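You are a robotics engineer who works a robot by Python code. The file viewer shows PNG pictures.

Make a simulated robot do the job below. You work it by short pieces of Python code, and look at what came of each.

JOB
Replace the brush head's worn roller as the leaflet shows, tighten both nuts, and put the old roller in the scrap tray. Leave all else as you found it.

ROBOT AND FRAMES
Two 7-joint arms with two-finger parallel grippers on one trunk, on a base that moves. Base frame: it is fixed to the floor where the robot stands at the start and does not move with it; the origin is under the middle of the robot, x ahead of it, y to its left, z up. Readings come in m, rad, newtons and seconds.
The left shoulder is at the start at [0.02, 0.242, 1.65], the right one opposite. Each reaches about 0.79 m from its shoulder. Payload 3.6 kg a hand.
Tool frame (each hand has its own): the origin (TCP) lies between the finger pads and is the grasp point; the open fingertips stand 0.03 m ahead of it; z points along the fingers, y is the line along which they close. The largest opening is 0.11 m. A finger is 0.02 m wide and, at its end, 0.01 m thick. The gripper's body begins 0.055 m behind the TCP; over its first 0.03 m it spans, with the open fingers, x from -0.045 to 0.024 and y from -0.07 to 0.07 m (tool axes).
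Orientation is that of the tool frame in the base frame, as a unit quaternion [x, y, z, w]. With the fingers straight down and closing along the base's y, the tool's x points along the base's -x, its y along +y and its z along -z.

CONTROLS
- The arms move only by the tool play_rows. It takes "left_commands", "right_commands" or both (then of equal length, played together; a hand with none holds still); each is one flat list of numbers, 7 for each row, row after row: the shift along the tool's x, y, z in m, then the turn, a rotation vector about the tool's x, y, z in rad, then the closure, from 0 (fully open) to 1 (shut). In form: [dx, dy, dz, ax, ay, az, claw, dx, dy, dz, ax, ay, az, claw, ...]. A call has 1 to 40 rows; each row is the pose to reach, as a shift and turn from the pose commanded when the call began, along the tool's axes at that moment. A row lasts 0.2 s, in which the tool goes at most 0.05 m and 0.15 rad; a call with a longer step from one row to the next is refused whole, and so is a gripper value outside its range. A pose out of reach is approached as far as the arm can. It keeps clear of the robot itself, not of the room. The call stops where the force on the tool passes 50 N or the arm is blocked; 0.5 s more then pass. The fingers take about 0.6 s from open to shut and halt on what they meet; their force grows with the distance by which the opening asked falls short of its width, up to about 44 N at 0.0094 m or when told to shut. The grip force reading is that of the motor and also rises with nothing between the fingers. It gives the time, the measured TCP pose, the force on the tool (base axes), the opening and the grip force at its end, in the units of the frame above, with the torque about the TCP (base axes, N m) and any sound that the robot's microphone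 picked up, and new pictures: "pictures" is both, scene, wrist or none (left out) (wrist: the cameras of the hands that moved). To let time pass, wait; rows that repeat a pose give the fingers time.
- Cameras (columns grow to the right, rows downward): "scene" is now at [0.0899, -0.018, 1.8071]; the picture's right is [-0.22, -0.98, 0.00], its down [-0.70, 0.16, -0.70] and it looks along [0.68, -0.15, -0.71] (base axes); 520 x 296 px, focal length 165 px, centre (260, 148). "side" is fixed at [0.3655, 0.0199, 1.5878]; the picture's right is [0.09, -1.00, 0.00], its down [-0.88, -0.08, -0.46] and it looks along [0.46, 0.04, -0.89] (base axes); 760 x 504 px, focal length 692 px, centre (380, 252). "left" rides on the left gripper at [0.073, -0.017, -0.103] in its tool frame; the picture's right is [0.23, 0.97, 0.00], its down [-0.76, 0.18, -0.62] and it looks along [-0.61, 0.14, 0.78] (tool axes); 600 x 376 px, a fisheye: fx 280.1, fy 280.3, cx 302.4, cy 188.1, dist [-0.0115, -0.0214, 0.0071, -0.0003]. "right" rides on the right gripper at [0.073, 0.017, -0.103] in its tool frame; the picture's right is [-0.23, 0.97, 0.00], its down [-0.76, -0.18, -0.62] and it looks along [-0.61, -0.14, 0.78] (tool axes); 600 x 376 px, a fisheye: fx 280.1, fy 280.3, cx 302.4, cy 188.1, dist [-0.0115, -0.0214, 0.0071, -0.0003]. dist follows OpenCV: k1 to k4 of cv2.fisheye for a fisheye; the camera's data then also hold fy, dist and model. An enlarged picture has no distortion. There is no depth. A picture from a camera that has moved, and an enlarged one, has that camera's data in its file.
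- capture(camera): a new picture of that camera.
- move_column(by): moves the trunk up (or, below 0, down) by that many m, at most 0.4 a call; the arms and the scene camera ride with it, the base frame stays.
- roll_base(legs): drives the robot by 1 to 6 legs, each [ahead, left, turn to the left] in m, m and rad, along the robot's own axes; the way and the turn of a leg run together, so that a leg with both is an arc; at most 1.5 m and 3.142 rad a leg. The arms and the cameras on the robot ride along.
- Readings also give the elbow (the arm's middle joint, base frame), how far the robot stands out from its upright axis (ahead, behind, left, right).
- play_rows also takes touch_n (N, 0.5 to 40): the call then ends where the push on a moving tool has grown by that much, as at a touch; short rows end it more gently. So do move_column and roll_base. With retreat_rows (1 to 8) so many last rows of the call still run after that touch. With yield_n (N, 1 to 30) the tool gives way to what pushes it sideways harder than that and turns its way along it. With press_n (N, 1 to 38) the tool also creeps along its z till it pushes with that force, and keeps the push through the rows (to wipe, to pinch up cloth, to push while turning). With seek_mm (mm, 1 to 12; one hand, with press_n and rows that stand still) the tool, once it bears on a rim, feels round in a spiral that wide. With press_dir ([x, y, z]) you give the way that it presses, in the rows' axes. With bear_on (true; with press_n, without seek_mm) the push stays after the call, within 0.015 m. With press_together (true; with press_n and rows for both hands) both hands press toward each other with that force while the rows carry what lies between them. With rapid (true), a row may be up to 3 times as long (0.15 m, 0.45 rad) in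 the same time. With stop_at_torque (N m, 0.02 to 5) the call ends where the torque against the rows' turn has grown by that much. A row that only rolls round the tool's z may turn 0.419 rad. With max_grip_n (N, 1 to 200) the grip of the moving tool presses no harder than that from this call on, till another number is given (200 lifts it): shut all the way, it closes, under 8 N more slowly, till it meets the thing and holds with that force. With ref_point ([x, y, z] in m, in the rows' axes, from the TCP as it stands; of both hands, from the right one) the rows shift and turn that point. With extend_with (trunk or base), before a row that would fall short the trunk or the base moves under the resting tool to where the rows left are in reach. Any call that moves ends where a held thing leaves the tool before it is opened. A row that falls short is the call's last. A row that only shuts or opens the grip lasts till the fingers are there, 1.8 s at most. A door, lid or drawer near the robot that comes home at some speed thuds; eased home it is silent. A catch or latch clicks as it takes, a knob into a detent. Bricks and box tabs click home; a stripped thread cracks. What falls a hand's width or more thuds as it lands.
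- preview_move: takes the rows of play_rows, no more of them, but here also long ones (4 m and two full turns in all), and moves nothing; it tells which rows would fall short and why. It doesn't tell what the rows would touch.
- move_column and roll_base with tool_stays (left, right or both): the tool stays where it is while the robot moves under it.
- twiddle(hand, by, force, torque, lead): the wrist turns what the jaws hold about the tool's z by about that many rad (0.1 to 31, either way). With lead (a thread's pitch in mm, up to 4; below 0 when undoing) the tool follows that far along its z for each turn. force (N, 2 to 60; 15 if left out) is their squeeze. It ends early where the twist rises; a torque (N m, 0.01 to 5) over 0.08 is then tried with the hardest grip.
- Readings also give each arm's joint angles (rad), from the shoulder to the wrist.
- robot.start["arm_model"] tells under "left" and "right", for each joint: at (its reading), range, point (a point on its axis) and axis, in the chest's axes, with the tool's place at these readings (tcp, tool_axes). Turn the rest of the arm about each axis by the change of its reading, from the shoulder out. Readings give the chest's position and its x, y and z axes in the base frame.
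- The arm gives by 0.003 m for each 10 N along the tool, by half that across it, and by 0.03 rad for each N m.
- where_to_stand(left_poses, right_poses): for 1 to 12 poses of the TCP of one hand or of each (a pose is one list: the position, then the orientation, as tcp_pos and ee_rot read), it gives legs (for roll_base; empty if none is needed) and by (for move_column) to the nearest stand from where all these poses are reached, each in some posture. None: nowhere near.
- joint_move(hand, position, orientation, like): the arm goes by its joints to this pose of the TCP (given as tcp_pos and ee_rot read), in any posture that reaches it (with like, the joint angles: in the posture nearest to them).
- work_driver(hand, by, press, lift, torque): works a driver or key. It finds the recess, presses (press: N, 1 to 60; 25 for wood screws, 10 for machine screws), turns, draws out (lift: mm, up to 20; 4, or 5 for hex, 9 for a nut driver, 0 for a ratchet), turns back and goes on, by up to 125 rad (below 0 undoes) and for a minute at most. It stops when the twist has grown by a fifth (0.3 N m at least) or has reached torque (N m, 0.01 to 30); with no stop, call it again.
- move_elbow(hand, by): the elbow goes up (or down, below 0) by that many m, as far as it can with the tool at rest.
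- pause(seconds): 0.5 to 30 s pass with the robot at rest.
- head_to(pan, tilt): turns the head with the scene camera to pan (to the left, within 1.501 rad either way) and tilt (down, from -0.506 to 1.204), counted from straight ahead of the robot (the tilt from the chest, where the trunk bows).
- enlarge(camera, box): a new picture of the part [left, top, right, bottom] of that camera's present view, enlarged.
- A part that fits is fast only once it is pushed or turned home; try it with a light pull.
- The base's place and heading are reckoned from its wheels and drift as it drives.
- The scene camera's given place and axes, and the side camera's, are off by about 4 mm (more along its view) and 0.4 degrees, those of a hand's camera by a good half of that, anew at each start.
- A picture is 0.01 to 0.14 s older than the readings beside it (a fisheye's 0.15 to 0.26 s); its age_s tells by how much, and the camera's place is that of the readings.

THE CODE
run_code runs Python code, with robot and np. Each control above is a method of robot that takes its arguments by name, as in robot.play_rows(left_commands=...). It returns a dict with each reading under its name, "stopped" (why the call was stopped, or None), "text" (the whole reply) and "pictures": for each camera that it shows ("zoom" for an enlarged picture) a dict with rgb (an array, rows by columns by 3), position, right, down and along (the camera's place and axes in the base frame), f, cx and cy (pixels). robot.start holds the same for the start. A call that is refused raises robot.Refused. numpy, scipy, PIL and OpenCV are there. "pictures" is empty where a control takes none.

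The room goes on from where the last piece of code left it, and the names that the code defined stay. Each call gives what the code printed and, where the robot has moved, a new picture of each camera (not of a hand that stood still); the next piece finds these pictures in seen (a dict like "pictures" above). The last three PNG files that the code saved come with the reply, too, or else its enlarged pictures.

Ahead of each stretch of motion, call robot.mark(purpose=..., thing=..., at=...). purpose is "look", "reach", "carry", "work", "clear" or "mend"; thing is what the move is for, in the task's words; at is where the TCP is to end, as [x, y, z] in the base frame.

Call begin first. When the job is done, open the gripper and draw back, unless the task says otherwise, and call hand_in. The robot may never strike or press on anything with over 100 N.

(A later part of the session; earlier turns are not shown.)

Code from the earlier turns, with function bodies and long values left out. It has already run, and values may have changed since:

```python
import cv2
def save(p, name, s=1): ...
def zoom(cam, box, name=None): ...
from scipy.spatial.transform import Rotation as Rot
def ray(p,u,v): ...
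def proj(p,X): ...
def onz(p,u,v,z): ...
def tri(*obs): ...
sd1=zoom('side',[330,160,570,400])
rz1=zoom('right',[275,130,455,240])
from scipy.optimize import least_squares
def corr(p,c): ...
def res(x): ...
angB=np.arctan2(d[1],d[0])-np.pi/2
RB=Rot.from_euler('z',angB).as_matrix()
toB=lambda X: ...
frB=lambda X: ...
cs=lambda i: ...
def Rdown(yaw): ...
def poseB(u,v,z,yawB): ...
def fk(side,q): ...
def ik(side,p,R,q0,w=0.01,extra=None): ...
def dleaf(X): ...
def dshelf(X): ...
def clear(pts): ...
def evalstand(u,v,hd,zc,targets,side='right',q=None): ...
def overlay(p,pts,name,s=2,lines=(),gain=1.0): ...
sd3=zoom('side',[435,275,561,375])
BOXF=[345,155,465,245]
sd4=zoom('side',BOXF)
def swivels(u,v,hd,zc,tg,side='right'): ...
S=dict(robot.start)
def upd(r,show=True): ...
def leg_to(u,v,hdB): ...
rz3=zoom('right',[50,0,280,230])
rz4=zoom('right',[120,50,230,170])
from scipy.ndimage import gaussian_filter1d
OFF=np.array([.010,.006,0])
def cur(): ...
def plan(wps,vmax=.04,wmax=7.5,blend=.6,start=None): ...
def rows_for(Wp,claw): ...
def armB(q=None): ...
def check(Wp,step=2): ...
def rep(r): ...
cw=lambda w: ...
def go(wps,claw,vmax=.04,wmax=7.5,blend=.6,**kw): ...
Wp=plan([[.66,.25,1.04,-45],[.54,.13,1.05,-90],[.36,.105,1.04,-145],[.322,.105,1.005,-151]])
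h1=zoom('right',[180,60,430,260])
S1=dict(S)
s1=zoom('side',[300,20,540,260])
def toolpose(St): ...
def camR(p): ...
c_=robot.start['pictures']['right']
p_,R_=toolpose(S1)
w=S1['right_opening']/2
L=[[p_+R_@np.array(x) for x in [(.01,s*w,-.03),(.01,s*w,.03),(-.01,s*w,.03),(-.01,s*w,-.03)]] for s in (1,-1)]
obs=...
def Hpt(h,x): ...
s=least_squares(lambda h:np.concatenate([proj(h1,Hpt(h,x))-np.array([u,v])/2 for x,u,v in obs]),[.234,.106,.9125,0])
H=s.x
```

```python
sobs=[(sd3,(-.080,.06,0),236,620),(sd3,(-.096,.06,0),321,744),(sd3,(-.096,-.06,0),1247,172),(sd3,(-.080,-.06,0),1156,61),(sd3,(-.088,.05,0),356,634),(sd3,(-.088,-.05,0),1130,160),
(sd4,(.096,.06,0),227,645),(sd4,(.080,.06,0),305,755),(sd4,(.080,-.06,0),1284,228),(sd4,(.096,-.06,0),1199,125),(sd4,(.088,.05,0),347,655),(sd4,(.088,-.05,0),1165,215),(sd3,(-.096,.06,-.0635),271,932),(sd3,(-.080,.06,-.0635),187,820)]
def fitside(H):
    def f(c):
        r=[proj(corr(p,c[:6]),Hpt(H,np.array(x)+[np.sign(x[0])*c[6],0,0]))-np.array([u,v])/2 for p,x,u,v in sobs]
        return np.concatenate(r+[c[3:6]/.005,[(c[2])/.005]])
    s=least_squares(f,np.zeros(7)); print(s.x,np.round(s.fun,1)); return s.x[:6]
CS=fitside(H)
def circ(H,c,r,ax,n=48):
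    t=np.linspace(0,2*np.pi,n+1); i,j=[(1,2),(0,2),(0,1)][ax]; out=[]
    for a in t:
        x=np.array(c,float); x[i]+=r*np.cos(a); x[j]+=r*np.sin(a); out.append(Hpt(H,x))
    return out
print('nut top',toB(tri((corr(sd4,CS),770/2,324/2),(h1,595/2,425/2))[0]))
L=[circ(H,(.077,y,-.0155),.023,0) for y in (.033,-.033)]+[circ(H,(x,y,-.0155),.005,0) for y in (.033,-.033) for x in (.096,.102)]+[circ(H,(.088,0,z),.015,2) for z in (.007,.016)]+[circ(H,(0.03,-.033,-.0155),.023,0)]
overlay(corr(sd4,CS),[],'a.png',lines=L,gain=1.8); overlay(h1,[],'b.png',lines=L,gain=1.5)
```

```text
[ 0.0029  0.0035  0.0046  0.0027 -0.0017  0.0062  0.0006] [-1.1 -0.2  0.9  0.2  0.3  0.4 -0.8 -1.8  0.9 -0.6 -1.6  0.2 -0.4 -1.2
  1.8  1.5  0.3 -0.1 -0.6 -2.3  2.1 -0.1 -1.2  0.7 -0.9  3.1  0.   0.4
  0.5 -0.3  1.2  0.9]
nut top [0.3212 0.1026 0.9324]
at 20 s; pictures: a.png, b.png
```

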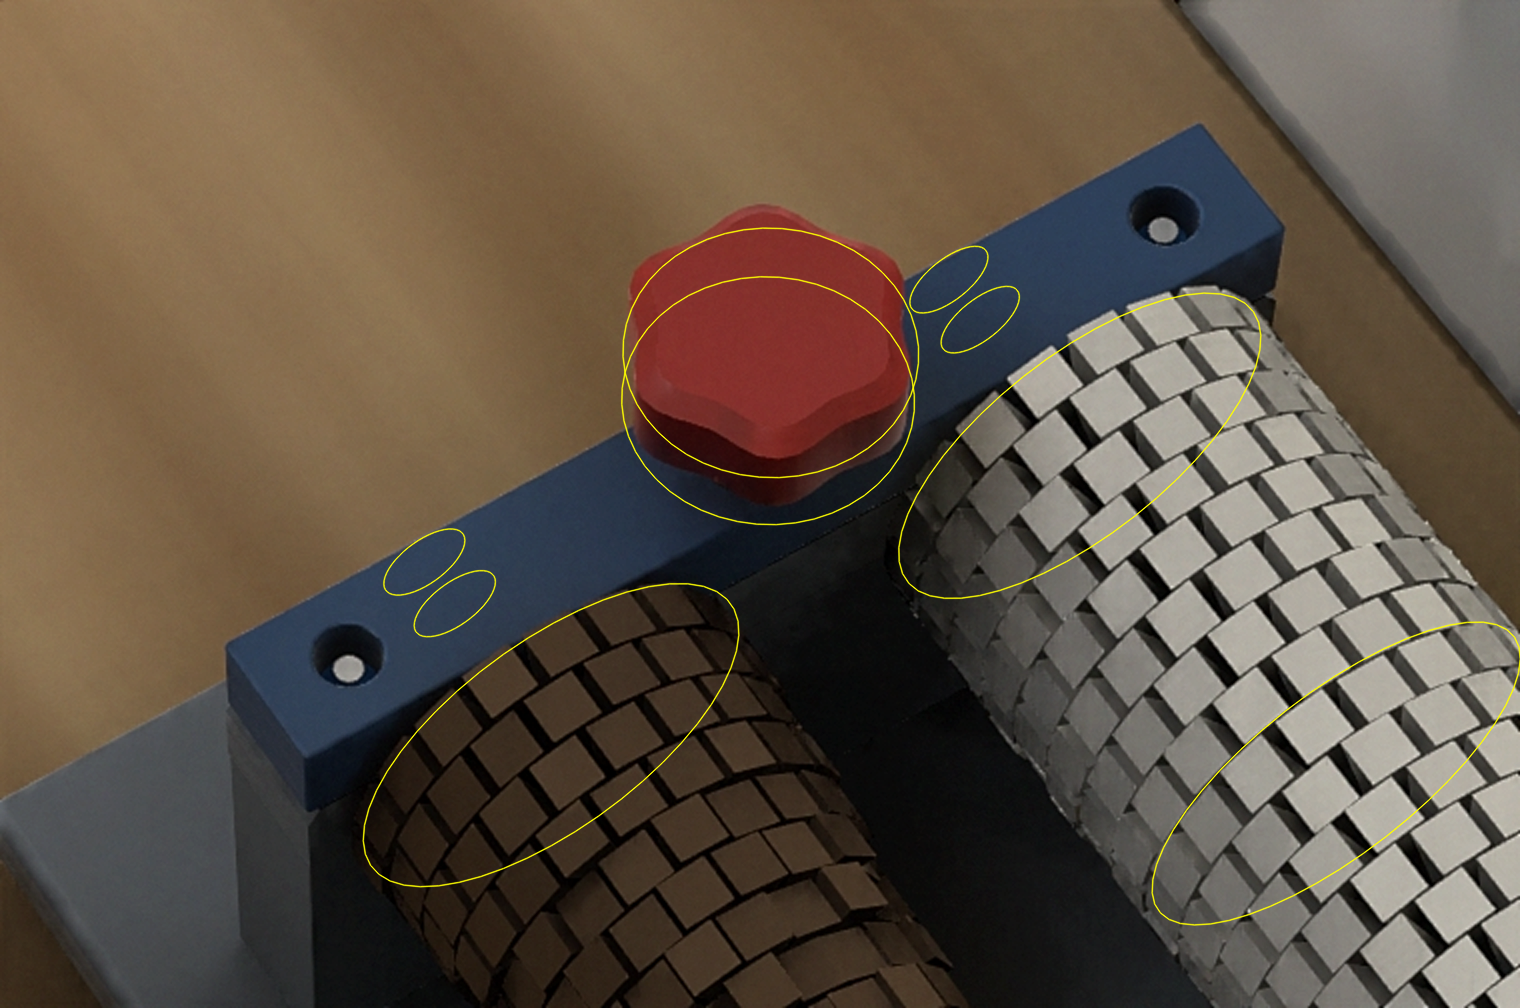

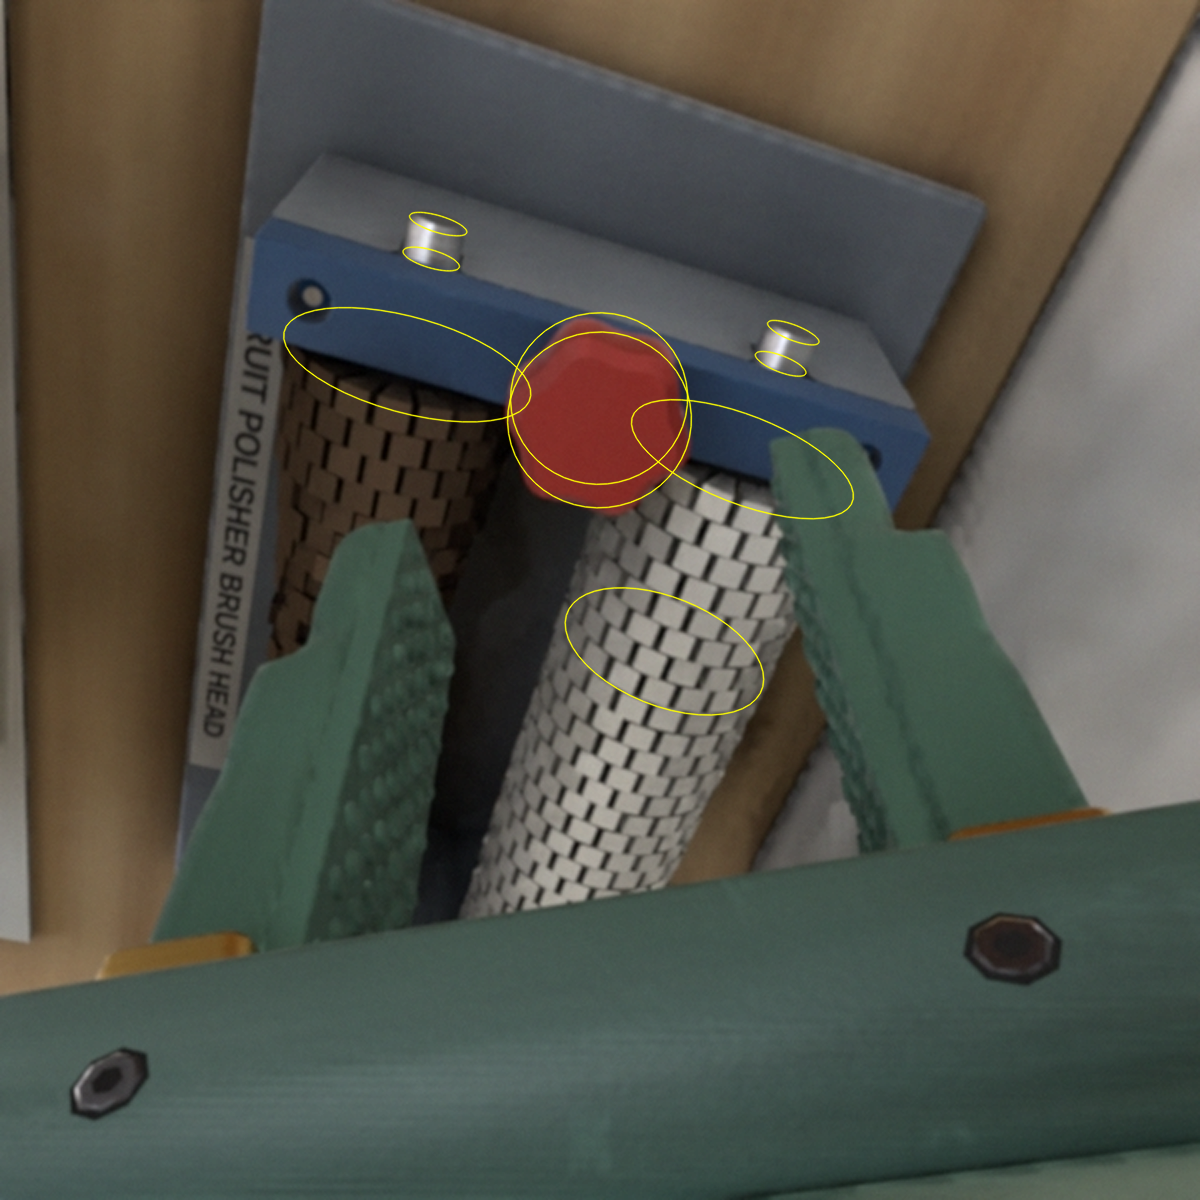

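```python
def orth(M):
    U,_,V=np.linalg.svd(M); return U@V
MR=orth((toolpose(robot.start)[1].T@camR(robot.start['pictures']['right'])+toolpose(S1)[1].T@camR(h1))/2)
MP=np.array([.072,.0145,-.1027]); LOG=[]
_rep=rep
def sync():
    p=robot.capture(camera='right')['pictures']['right']
    R=orth(camR(p))@MR.T
    S['right_tcp_pos']=(p['position']-R@MP).tolist(); S['right_ee_rot']=Rot.from_matrix(R).as_quat().tolist()
    return p
def rep(r):
    upd(r,False); raw=cur(); p_,R_=toolpose(S); p=sync()
    LOG.append((R_.T@(p['position']-p_),Rot.from_matrix(R_.T@orth(camR(p))@MR.T).as_rotvec()))
    r2=dict(r); r2['right_tcp_pos']=S['right_tcp_pos']; r2['right_ee_rot']=S['right_ee_rot']
    _rep(r2); print('   raw',raw); return r
sync(); print(cur(), RB.T@Rot.from_quat(S['right_ee_rot']).apply([0,0,1]))
r=go([[.3205,.1025,.9535,-151]],cw(.040),vmax=.02)
h2=zoom('right',[180,60,430,260]); S2=dict(S); overlay(h2,[Hpt(H,(.088,0,.021))],'a.png',gain=1.5,lines=[[Hpt(H,x) for x in [(.096,.06,0),(.08,.06,0),(.08,-.06,0),(.096,-.06,0),(.096,.06,0)]]])
s2=zoom('side',BOXF); overlay(s2,[],'b.png',gain=1.8)
```

```text
[   0.3224    0.1028    1.005  -150.9752] [-0.0055  0.0013 -1.    ]
t 21.0 stop: None | pose [   0.321     0.1017    0.9544 -151.0414] F [-1.4 -0.2  0.3] T [-0.02  0.03  0.02] open 0.0398 grip 0.1
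   q [-0.113, 0.311, 1.19, 1.178, 0.754, -1.714, 1.665] elbow [0.3037 0.3846 1.211 ] clear [0.063, 0.184] chest z 1.5006 tilt [ 0.002 -0.002 -1.   ] ["right joints allow a turn about the tool's z of: [2.443, -5.061]"]
   raw [   0.3203    0.1045    0.9529 -151.0064]
at 21 s; pictures: scene, right, side, a.png, b.png
```

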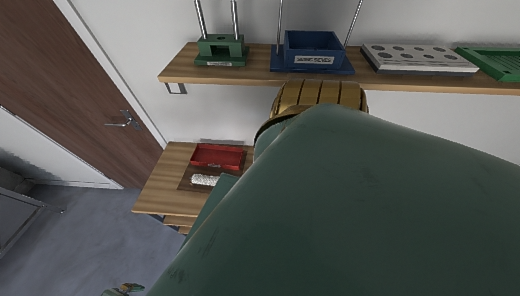

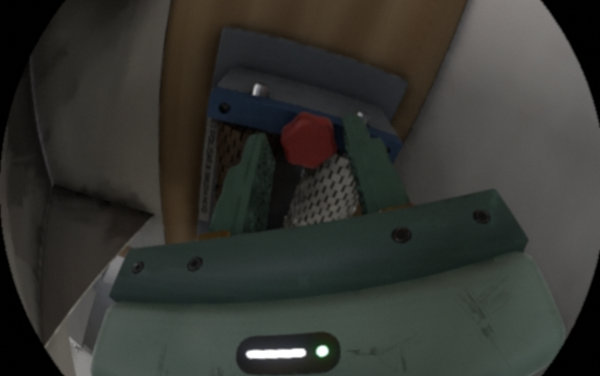

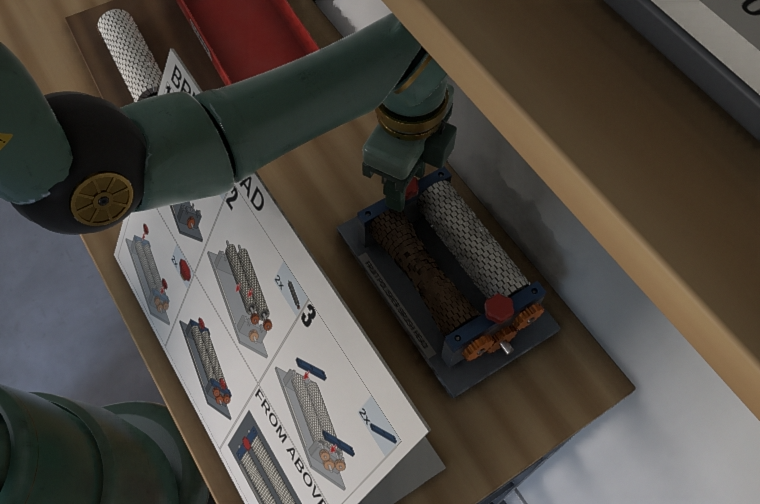

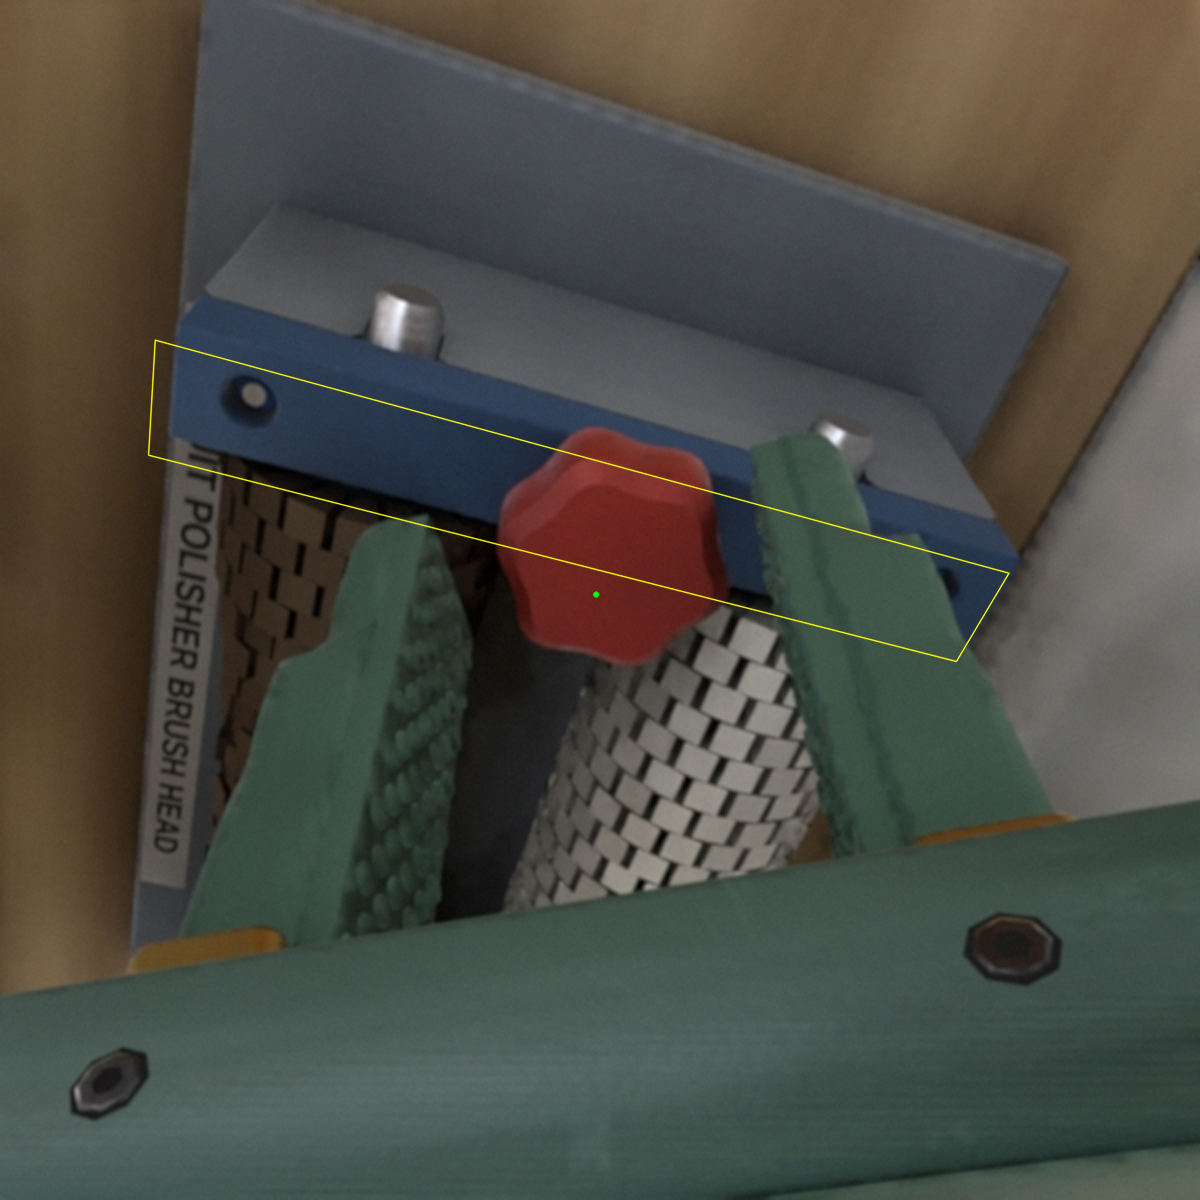

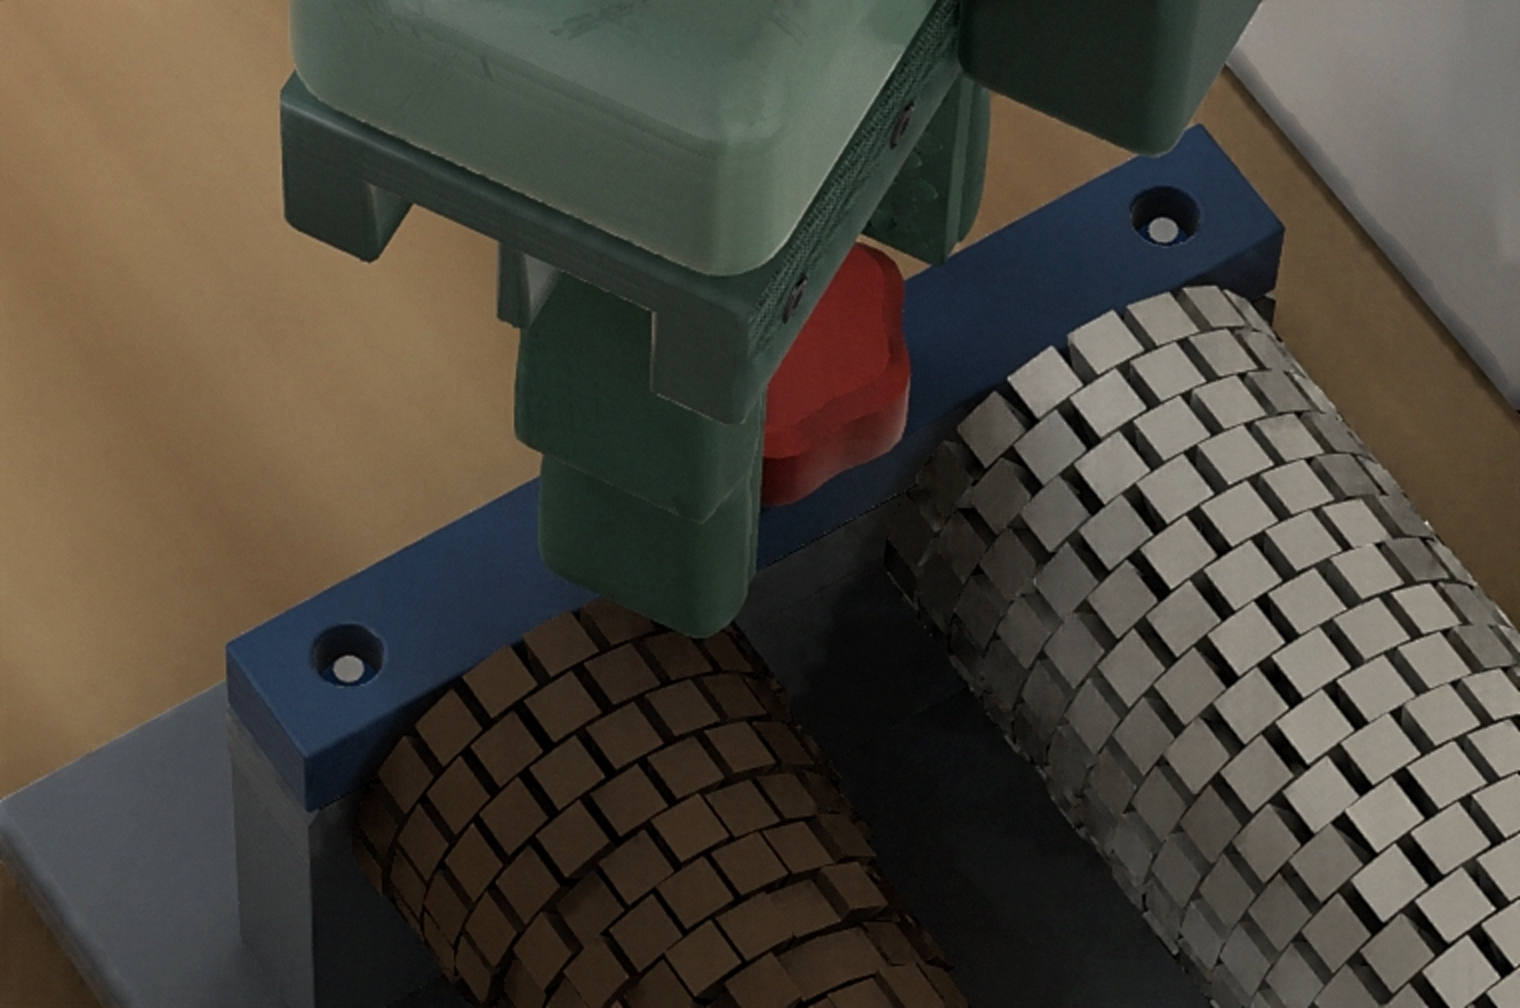

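```python
def ncoord(p,u,v): return np.array([(u/2-p['cx'])/p['f'],(v/2-p['cy'])/p['f']])
fo=[(rz4,.11,(.01,-1),1012,1012),(rz1,.11,(.01,1),835,97),(rz1,.11,(-.01,1),830,297),(rz3,.11,(-.01,-1),932,1058),(rz3,.11,(.01,-1),906,1011),
(h1,.0447,(.01,-1),409,519),(h1,.0447,(-.01,-1),456,642),(h1,.0447,(.01,1),770,440),
(h2,.0398,(.01,-1),428,514),(h2,.0398,(-.01,-1),473,640),(h2,.0398,(.01,1),749,447)]
fl=[(h1,.0447,(-.01,-1),414,920),(h2,.0398,(-.01,-1),436,918),(h1,.0447,(-.01,1),860,845),(h2,.0398,(-.01,1),833,850),(rz1,.11,(-.01,1),1085,690)]
MR0=orth(np.array([[-.23,-.76,-.61],[.97,-.18,-.14],[0,-.62,.78]])*1+MR*2+toolpose(S2)[1].T@camR(h2)*0)
def f(x):
    Rm=Rot.from_rotvec(x[3:6]).as_matrix()@MR0; r=[]
    pr=lambda X:(lambda c:c[:2]/c[2])(Rm.T@(np.array(X)-x[:3]))
    for p,w,(a,s),u,v in fo: r+=list((pr([a*x[7],s*(w+x[6])/2,.03])-ncoord(p,u,v))*600)
    for p,w,(a,s),u,v in fl:
        A=pr([a*x[7],s*(w+x[6])/2,.03]);B=pr([a*x[7],s*(w+x[6])/2,-.02]); d=(B-A)/np.linalg.norm(B-A); e=ncoord(p,u,v)-A; r.append((d[0]*e[1]-d[1]*e[0])*600)
    return np.r_[r,(x[:3]-[.072,.015,-.1027])/.0025,x[3:6]/.004,x[6]/.002,(x[7]-1)/.03]
s=least_squares(f,[.072,.015,-.1027,0,0,0,0,1]); print(s.x,np.round(s.fun,1)); print(np.sqrt(np.diag(np.linalg.inv(s.jac.T@s.jac))))
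MPt=s.x[:3].copy(); MRt=Rot.from_rotvec(s.x[3:6]).as_matrix()@MR0
# bundle of head model
def model(d):
    a,hb,tc,pl,pw,cwid,cl=d
    M={}
    for e,sx in (('F',1),('N',-1)):
        for n,sy in (('f',1),('b',-1)):
            M['h'+e+n]=(sx*a,sy*.05,0); M['co'+e+n]=(sx*(a+cwid),sy*cl,0); M['ci'+e+n]=(sx*(a-cwid),sy*cl,0)
            M['bo'+e+n]=(sx*(a+cwid),sy*cl,-tc); M['bi'+e+n]=(sx*(a-cwid),sy*cl,-tc); M['fo'+e+n]=(sx*(a+cwid),sy*cl,-hb); M['fi'+e+n]=(sx*(a-cwid),sy*cl,-hb); M['p'+e+n]=(sx*pl,sy*pw,-hb)
    return M
views={'h1':[(h1,'hFf',310,301),(h1,'coFf',256,239),(h1,'ciFf',248,333),(h1,'coFb',931,437),(h1,'foFf',325,153),(h1,'foFb',868,320),(h1,'pFb',984,210),(h1,'boFf',271,215),(h1,'boFb',914,408)],
'h2':[(h2,'hFf',249,400),(h2,'coFf',177,324),(h2,'ciFf',170,437),(h2,'coFb',1019,558),(h2,'foFf',277,205),(h2,'foFb',920,396),(h2,'pFb',1068,266),(h2,'boFf',205,291),(h2,'boFb',993,518)],
'side':[(sd3,'ciNf',236,620),(sd3,'coNf',321,744),(sd3,'coNb',1247,172),(sd3,'ciNb',1156,61),(sd3,'hNf',356,634),(sd3,'hNb',1130,160),(sd4,'coFf',227,645),(sd4,'ciFf',305,755),(sd4,'ciFb',1284,228),(sd4,'coFb',1199,125),(sd4,'hFf',347,655),(sd4,'hFb',1165,215),(sd3,'foNf',271,932),(sd3,'fiNf',187,820),(sd4,'biFf',306,813),(sd3,'boNf',313,779),(sd3,'pNb',1391,533),(sd1,'pFf',283,285),(sd1,'pNf',771,992)]}
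def f(x):
    M=model(x[:7]); r=[]
    for i,(k,ob) in enumerate(views.items()):
        c=x[7+6*i:13+6*i]
        for p,n,u,v in ob: r+=list(proj(corr(p,c),Hpt(H,M[n]))-np.array([u,v])/2)
        r+=list(c[3:]/[.004,.004,.01])
    return np.array(r)
s=least_squares(f,np.r_[.0885,.0635,.01,.125,.075,.008,.06,np.zeros(18)]); DM=s.x[:7]; print(DM,np.round(s.fun,1)); CS=s.x[19:25]; print(s.x[7:].reshape(3,6))
def tool_from_cam(p):
    R=orth(camR(p))@MRt.T; return p['position']-R@MPt,R
def showtool(p):
    t,R=tool_from_cam(p); x=-R[:,0]
    print('TCP',toB(t),'tips',toB(t+R@[0,0,.03]),'yaw',round((np.degrees(np.arctan2(x[1],x[0])-angB)+270)%360-270,2),'tilt',RB.T@R[:,2])
showtool(corr(h1,s.x[7:13])); showtool(corr(h2,s.x[13:19])); print('stud',toB(Hpt(H,(DM[0],0,0))))
```

```text
[ 0.0717  0.0142 -0.1018  0.0009 -0.0051 -0.0016  0.001   0.9552] [ 0.9  0.5 -0.4 -1.2 -0.   1.2  0.1  3.  -0.6 -1.7  1.2 -0.1 -0.2 -0.6
 -0.9  1.   0.9  0.5 -0.1 -1.3 -0.3 -0.4 -1.  -0.7  0.1  1.1  0.1 -0.1
 -0.3  0.4  0.2 -1.3 -0.4  0.5 -1.5]
[0.0005 0.0003 0.0005 0.0018 0.0032 0.0019 0.0003 0.0084]
[0.088  0.0615 0.0121 0.124  0.0741 0.0077 0.0596] [-0.1  0.6  0.2 -0.6 -0.7 -1.2 -0.5 -0.4 -0.  -0.  -1.7  0.3  1.4 -0.9
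  0.8  1.4  0.4  0.7  0.  -0.3 -0.  -0.3  0.5  0.6 -0.1  0.1 -1.  -0.4
 -0.5  0.7 -1.  -0.4 -0.2  0.1  0.4 -1.1  1.5  0.8  0.1  0.2 -0.4  0.1
 -0.2  0.4  0.6 -1.   0.1  0.   0.3 -0.4 -0.1  0.   0.1 -0.1 -0.3 -0.9
  0.6 -0.  -0.6 -0.1 -0.2 -0.6  0.1  0.2 -0.1  0.6 -1.4  1.2  0.7  0.1
  1.3  0.9 -1.1  1.6 -0.4 -1.2  0.4 -1.9  1.1 -0.5  0.1 -1.7  0.6]
[[-0.0004 -0.0005 -0.0005  0.     -0.0012 -0.0004]
 [-0.003  -0.0001  0.0024  0.0008 -0.0015  0.0014]
 [ 0.0023  0.0046 -0.0026  0.0004 -0.0068  0.0065]]
TCP [0.3227 0.1028 1.0049] tips [0.3227 0.1029 0.9749] yaw -151.06 tilt [ 0.0008  0.0028 -1.    ]
TCP [0.3198 0.1035 0.9572] tips [0.32   0.1035 0.9272] yaw -151.02 tilt [ 0.0089 -0.0006 -1.    ]
stud [0.3202 0.1022 0.9127]
at 21 s; pictures: none, as the robot has not moved
```

```python
h3=zoom('right',[180,60,430,260]); print(h3['age_s'],h2['age_s'],h3['position'],h2['position'])
g=lambda p: cv2.cvtColor(p['rgb'],cv2.COLOR_RGB2GRAY).astype(np.float32)
print(cv2.phaseCorrelate(g(h2)[80:240,70:260].copy(),g(h3)[80:240,70:260].copy(),cv2.createHanningWindow((190,160),cv2.CV_32F)))
s3=zoom('side',BOXF)
for nm,St in (('start',robot.start),('S1',S1),('S2',S2)):
    print(nm,fk('right',St['right_joint angles'])[0],St['chest position'],St['chest axes'][2])
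# fingertip corner seen by the side camera
for z in (.9235,.9272): print(toB(onz(corr(s2,CS),946/2,262/2,z)))
t,R=tool_from_cam(corr(h2,s.x[13:19])); print(toB(t+R@[-.0096,.0204,.03]))
save(np.hstack([h3['rgb'][:504],s3['rgb']]),'a.png')
```

```text
0.193 0.193 [0.8395 0.098  1.0572] [0.8395 0.098  1.0572]
((-0.012585471080171828, 0.026904458185796898), 1.0603288053224484)
start [ 0.3796 -0.1563 -0.5134] [0.0007, -0.0008, 1.6486] [-0.0007, 0.0, 1.0]
S1 [ 0.0888 -0.6297 -0.4947] [0.4709, 0.5847, 1.5006] [0.0055, 0.0021, 1.0]
S2 [ 0.0873 -0.6302 -0.5463] [0.4708, 0.5847, 1.5006] [0.0054, 0.0021, 1.0]
[0.3217 0.0791 0.9235]
[0.3197 0.0807 0.9272]
[0.3215 0.081  0.9272]
at 21 s; pictures: a.png
```

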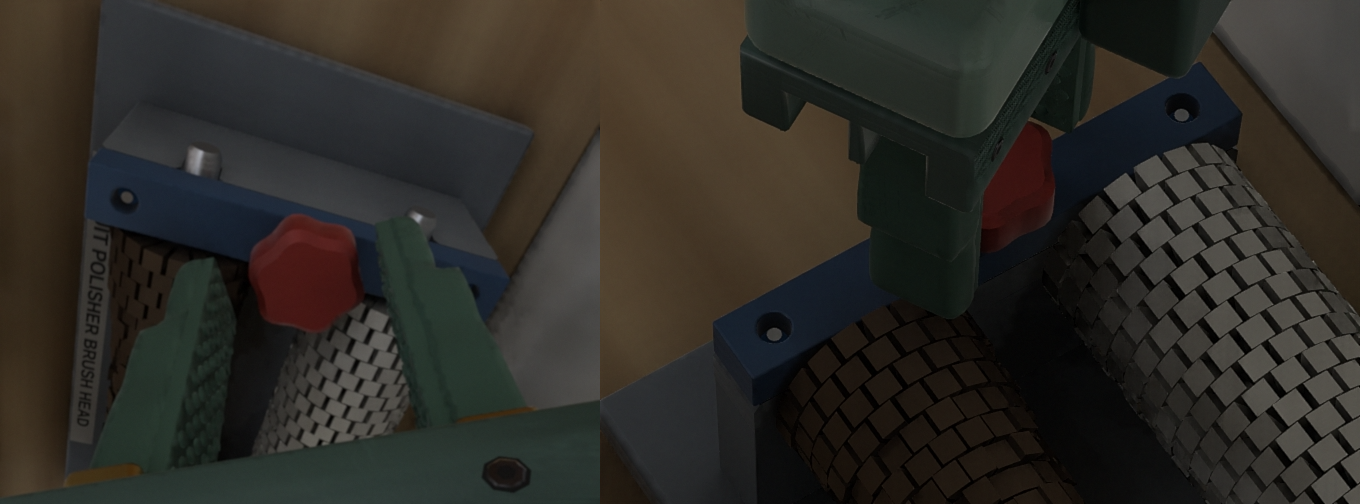

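```python
r=rep(robot.pause(seconds=0.5))
h3=zoom('right',[180,60,430,260]); s3=zoom('side',BOXF); S3=dict(S)
g8=lambda p: cv2.createCLAHE(2.,(4,4)).apply(cv2.cvtColor(p['rgb'],cv2.COLOR_RGB2GRAY))
p0=np.array([[u/2-.5,v/2-.5] for _,n,u,v in views['h2']],np.float32)
p1,st,er=cv2.calcOpticalFlowPyrLK(g8(h2),g8(h3),p0.reshape(-1,1,2),None,winSize=(25,25),maxLevel=3); p1=p1.reshape(-1,2); print(p1-p0)
views['h3']=[(h3,n,(a+.5)*2,(b+.5)*2) for (_,n,u,v),(a,b) in zip(views['h2'],p1)]
s=least_squares(f,np.r_[DM,np.zeros(24)]); print(s.x[:7],s.x[7:].reshape(4,6))
showtool(corr(h3,s.x[25:31])); showtool(h3)
```

```text
t 21.5 stop: None | pose [   0.3208    0.1019    0.9546 -151.0417] F [ 0.5 -0.3  0.2] T [-0.02 -0.01 -0.01] open 0.0398 grip 0.1
   q [-0.113, 0.311, 1.19, 1.182, 0.756, -1.714, 1.665] elbow [0.3036 0.3874 1.2123] clear [0.064, 0.184] chest z 1.5006 tilt [ 0.002 -0.003 -1.   ] []
   raw [   0.3201    0.1048    0.953  -151.0064]
[[-4.172   4.381 ]
 [-4.4643  3.7442]
 [-3.7497  3.5757]
 [ 0.3954  1.5821]
 [-5.033   3.6327]
 [ 0.2181  3.1456]
 [ 0.8791  2.4297]
 [-4.2125  3.5388]
 [ 0.3922  3.9453]]
[0.088  0.0611 0.0122 0.124  0.074  0.0077 0.0596] [[-0.0004 -0.0004 -0.0005 -0.0006 -0.0008 -0.0005]
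 [-0.003   0.0001  0.0024 -0.0001 -0.0012  0.0014]
 [ 0.0017  0.0049 -0.0031 -0.     -0.0077  0.0066]
 [-0.0025 -0.0007  0.0001  0.0021 -0.0039 -0.0014]]
TCP [0.3198 0.1031 0.955 ] tips [0.3202 0.103  0.925 ] yaw -151.18 tilt [ 0.0121 -0.0018 -0.9999]
TCP [0.3218 0.1021 0.9551] tips [0.322  0.1021 0.9251] yaw -151.1 tilt [ 0.0077 -0.0011 -1.    ]
at 22 s; pictures: scene, side, 057_zoom.png, 058_zoom.png
```

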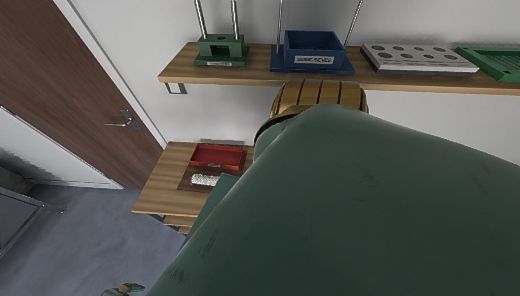

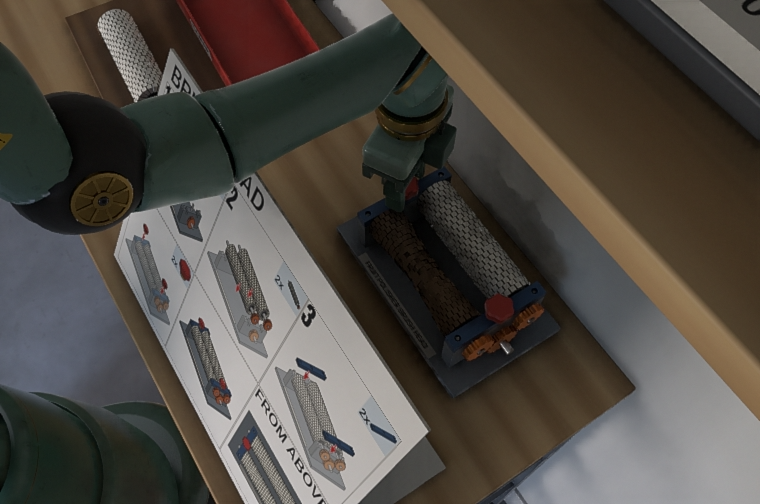

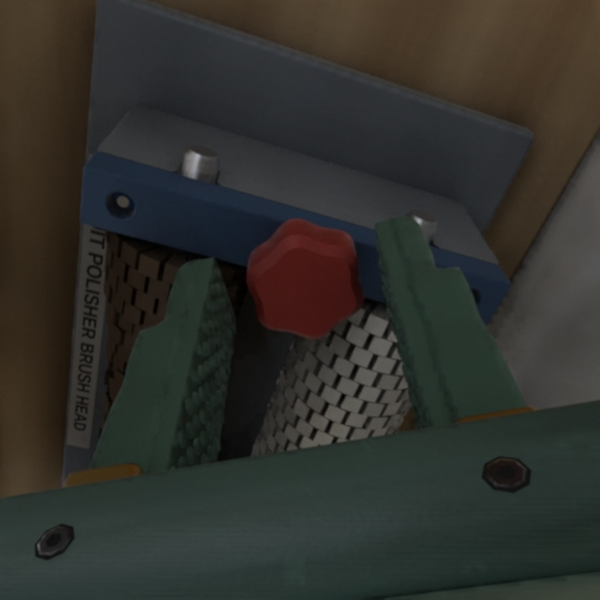

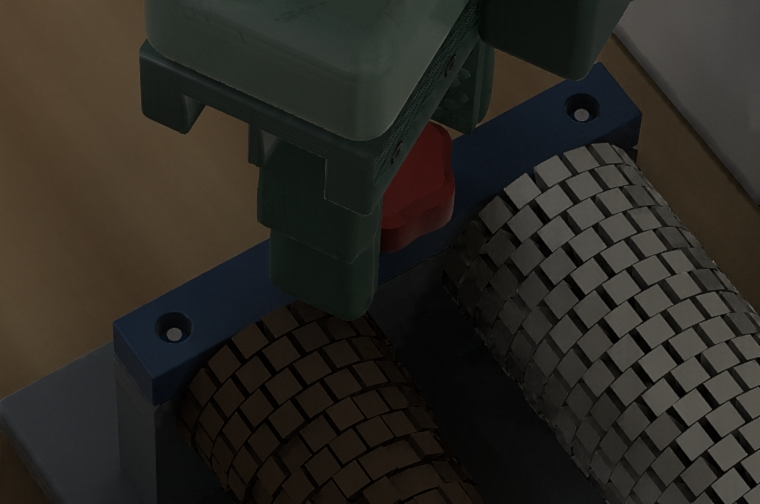

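```python
robot.mark(purpose='work',thing='far nut',at=list(S['right_tcp_pos']))
r=rep(robot.twiddle(hand='right',by=-6.28,force=20,torque=1.0,lead=-1.25))
h4=zoom('right',[180,60,430,260]); s4=zoom('side',BOXF)
def pair(a,b,name='a.png',gain=1.6):
    im=np.zeros((600,1360,3),np.uint8); im[:,:600]=a['rgb']; im[:504,600:]=b['rgb']; save(np.clip(im*gain,0,255).astype(np.uint8),name)
pair(h4,s4)
```

```text
t 34.1 stop: None | pose [ 0.3178  0.1057  0.9568 28.9572] F [ 0.1 -0.1  0.4] T [ 0.01  0.01 -0.02] open 0.0454 grip 0.1
   q [-0.579, 0.677, 0.517, 1.192, 1.318, -1.3, -1.124] elbow [0.1959 0.3259 1.2911] clear [0.123, 0.116] chest z 1.5007 tilt [ 0.008  0.001 -1.   ] ['fingers rolled: -6.283', 'strokes: 3']
   raw [ 0.3202  0.104   0.956  28.8348]
at 34 s; pictures: scene, right, side, a.png
```

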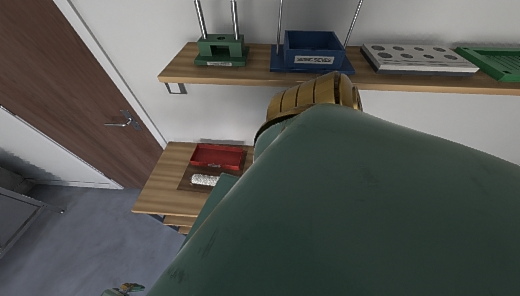

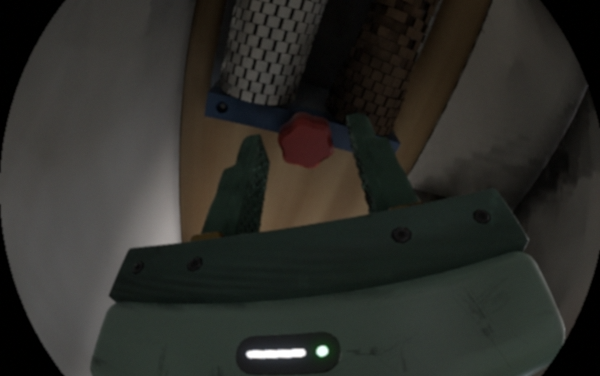

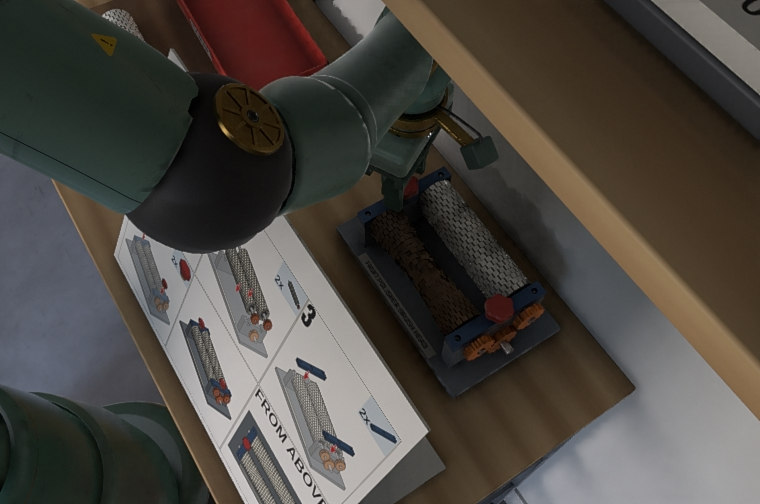

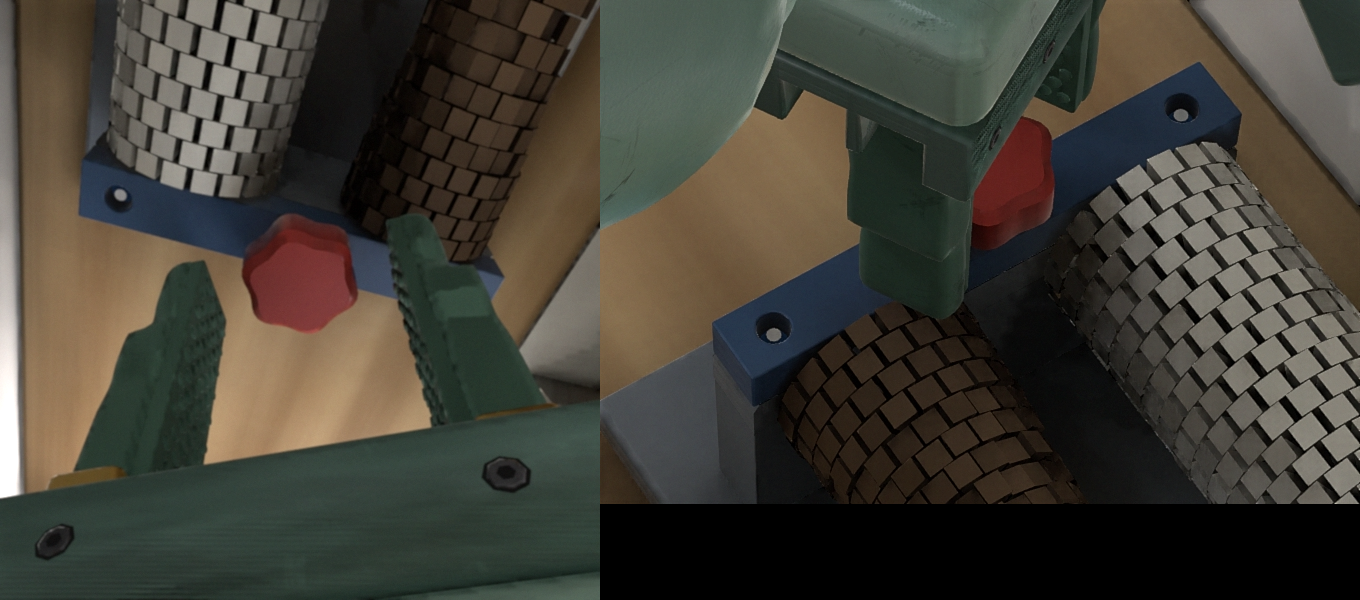

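```python
def redmask(p):
    a=p['rgb'].astype(float); return ((a[...,0]>1.9*a[...,1])&(a[...,0]>1.9*a[...,2])&(a[...,0]>22)&(a[...,1]<1.35*a[...,2]+3))
m0=redmask(s3); m1=redmask(s4)
for c in (395,410,425,440,447):
    a=np.where(m0[100:270,c])[0]; b=np.where(m1[100:270,c])[0]; print(c,a.min(),a.max(),b.min(),b.max())
print('px per mm', proj(corr(s4,CS),Hpt(H,(.088,0,.021)))-proj(corr(s4,CS),Hpt(H,(.088,0,.020))))
sdn=corr(seen['side'],CS)
for u,v,z in ((498,160,1.06),(490,137,1.085),(472,170,1.05),(460,147,1.085)): print(toB(onz(sdn,u,v,z)), np.linalg.norm(toB(onz(sdn,u,v,z))[:2]-[.3202,.1022]))
print('table back edge',toB(onz(corr(sd1,CS),750/2,5/2,.842)),toB(onz(corr(sd1,CS),1515/2,925/2,.842)))
```

```text
395 76 150 59 146
410 51 133 35 129
425 27 130 18 126
440 27 118 24 115
447 32 106 30 103
px per mm [ 0.1659 -2.7569]
[0.2289 0.0659 1.06  ] 0.09819401262798345
[0.2407 0.0707 1.085 ] 0.08553782233431999
[0.2378 0.0876 1.05  ] 0.08369254946375512
[0.2462 0.0998 1.085 ] 0.07406371593063808
table back edge [0.3684 0.0012 0.842 ] [0.0198 0.0011 0.842 ]
at 34 s; pictures: none, as the robot has not moved
```

```python
def roll(ang,claw,dz=0,**kw):
    n=int(np.ceil(abs(ang)/.40)); rows=[]
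    for i in range(1,n+1): rows+=[0,0,dz*i/n,0,0,ang*i/n,claw]
    return rep(robot.play_rows(right_commands=rows,**kw))
r=roll(np.pi,cw(.042))
r=rep(robot.twiddle(hand='right',by=-25.13,force=20,torque=1.0,lead=-1.25))
h5=zoom('right',[180,60,430,260]); s5=zoom('side',BOXF); pair(h5,s5)
```

```text
t 36.2 stop: None | pose [   0.322     0.1022    0.9567 -151.3005] F [ 0.3 -0.2  0.2] T [-0.   -0.02 -0.02] open 0.0424 grip 0.0
   q [-0.337, 0.433, 0.897, 1.189, 1.035, -1.599, 1.862] elbow [0.2478 0.3692 1.2372] clear [0.08, 0.169] chest z 1.4987 tilt [ 0.008  0.    -1.   ] ["right joints allow a turn about the tool's z of: [2.443, -5.061]"]
   raw [   0.3213    0.1034    0.9557 -151.4193]
t 82.3 stop: the arm was blocked (forearm on something outside); the commanded pose is now the measured one | pose [   0.3183    0.1025    0.96   -241.6267] F [ 0.9 -0.5  0.6] T [-0.01 -0.01 -0.04] open 0.0293 grip 16.8
   q [-0.733, 0.953, 0.175, 1.215, 1.534, -0.979, -2.595] elbow [0.1977 0.272  1.3524] clear [0.158, 0.045] chest z 1.4985 tilt [-0.011 -0.001 -1.   ] ['the right forearm leant on something, up to 60 N', 'hardest press of base, trunk or arm so far: 59 N', 'stops so far: 1', 'stopped: the arm was blocked (forearm on something outside); the commanded pose is now the measured one', 'fingers rolled: -20.42', 'strokes: 7']
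   raw [   0.3199    0.1047    0.9597 -241.5939]
at 82 s; hardest press of base, trunk or arm so far: 59 N; pictures: scene, right, side, a.png
```

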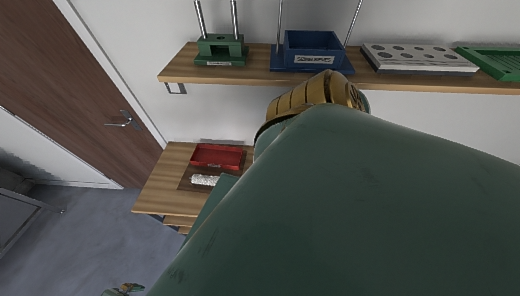

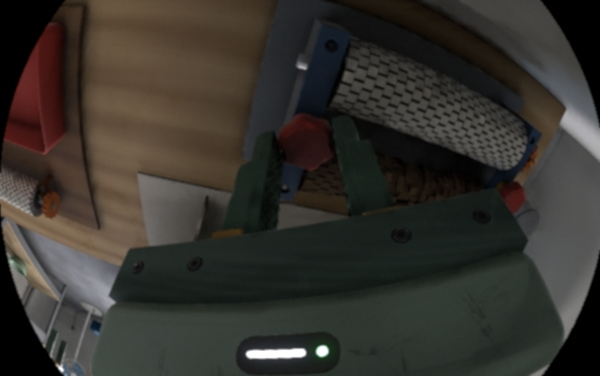

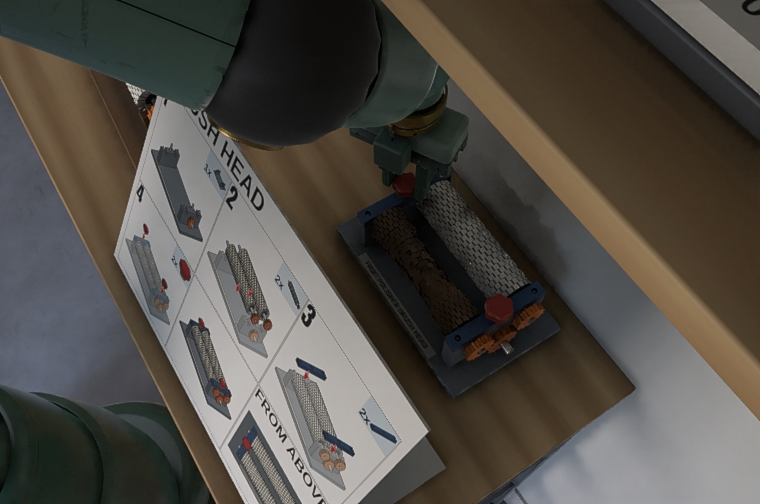

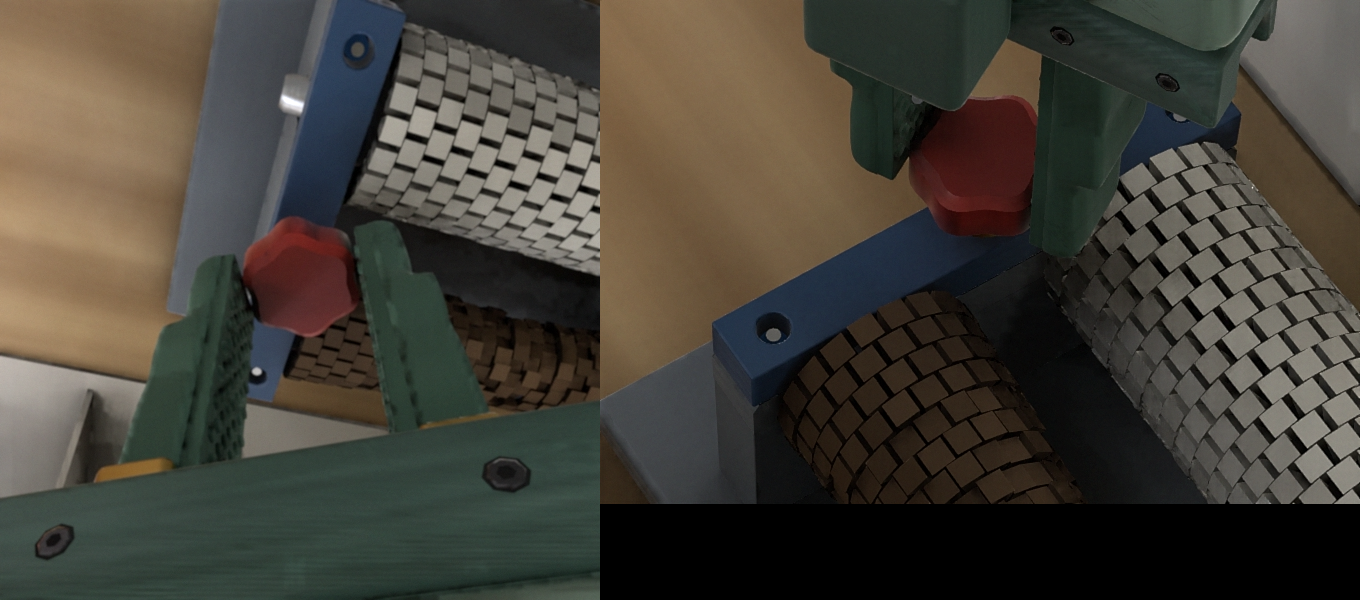

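```python
def cur():
    R=Rot.from_quat(S['right_ee_rot']); x=-R.apply([1,0,0])
    y=np.degrees(np.arctan2(x[1],x[0])-angB); ref=-40-60*S['right_joint angles'][6]
    y=(y-ref+180)%360-180+ref
    return np.array([*toB(S['right_tcp_pos']),y])
print(cur())
X=np.array([toB(onz(corr(s5,CS),u,v,.9127+.019+.005)) for u,v in [(433,104),(372,98),(312,152),(348,211),(420,209)]]); d=X[:,:2]-[.3202,.1022]
print(np.linalg.norm(d,axis=1),np.degrees(np.arctan2(d[:,1],d[:,0]))%60)
c=cur(); Wp=np.array([[*c[:3],y] for y in np.linspace(c[3],-160,13)]); check(Wp)
a=zoom('scene',[150,0,400,110]); b=zoom('scene',[340,20,520,110]); save(np.vstack([a['rgb'],b['rgb']]),'a.png',1.5)
```

```text
[  0.3183   0.1025   0.96   118.3733]
[0.015  0.013  0.0146 0.016  0.0152] [46.4932 38.0567 58.0467 59.1118 53.5123]
[  0.318   0.103   0.96  118.373] 0.0 [-0.74  0.95  0.19  1.21  1.55 -0.98 -2.62] [0.195 0.273 1.349] [0.159, 0.045] 0.527
[ 0.318  0.103  0.96  71.978] 0.0 [-0.74  0.94  0.19  1.21  1.55 -0.98 -1.81] [0.195 0.274 1.348] [0.159, 0.046] 0.527
[ 0.318  0.103  0.96  25.582] 0.0 [-0.73  0.94  0.2   1.21  1.54 -0.99 -1.  ] [0.195 0.276 1.346] [0.158, 0.048] 0.527
[  0.318   0.103   0.96  -20.813] 0.0 [-0.73  0.93  0.21  1.21  1.53 -1.   -0.19] [0.194 0.277 1.345] [0.157, 0.05] 0.527
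[  0.318   0.103   0.96  -67.209] 0.0 [-0.73  0.92  0.23  1.21  1.53 -1.02  0.62] [0.194 0.279 1.342] [0.156, 0.053] 0.527
[   0.318    0.103    0.96  -113.604] 0.0 [-0.72  0.9   0.25  1.21  1.51 -1.03  1.43] [0.193 0.282 1.34 ] [0.155, 0.056] 0.527
[   0.318    0.103    0.96  -160.   ] 0.0 [-0.71  0.89  0.27  1.21  1.5  -1.06  2.23] [0.192 0.285 1.336] [0.153, 0.061] 0.527
[   0.318    0.103    0.96  -160.   ] 0.0 [-0.71  0.89  0.27  1.21  1.5  -1.06  2.23] [0.192 0.285 1.336] [0.153, 0.061] 0.527
at 82 s; hardest press of base, trunk or arm so far: 59 N; pictures: a.png
```

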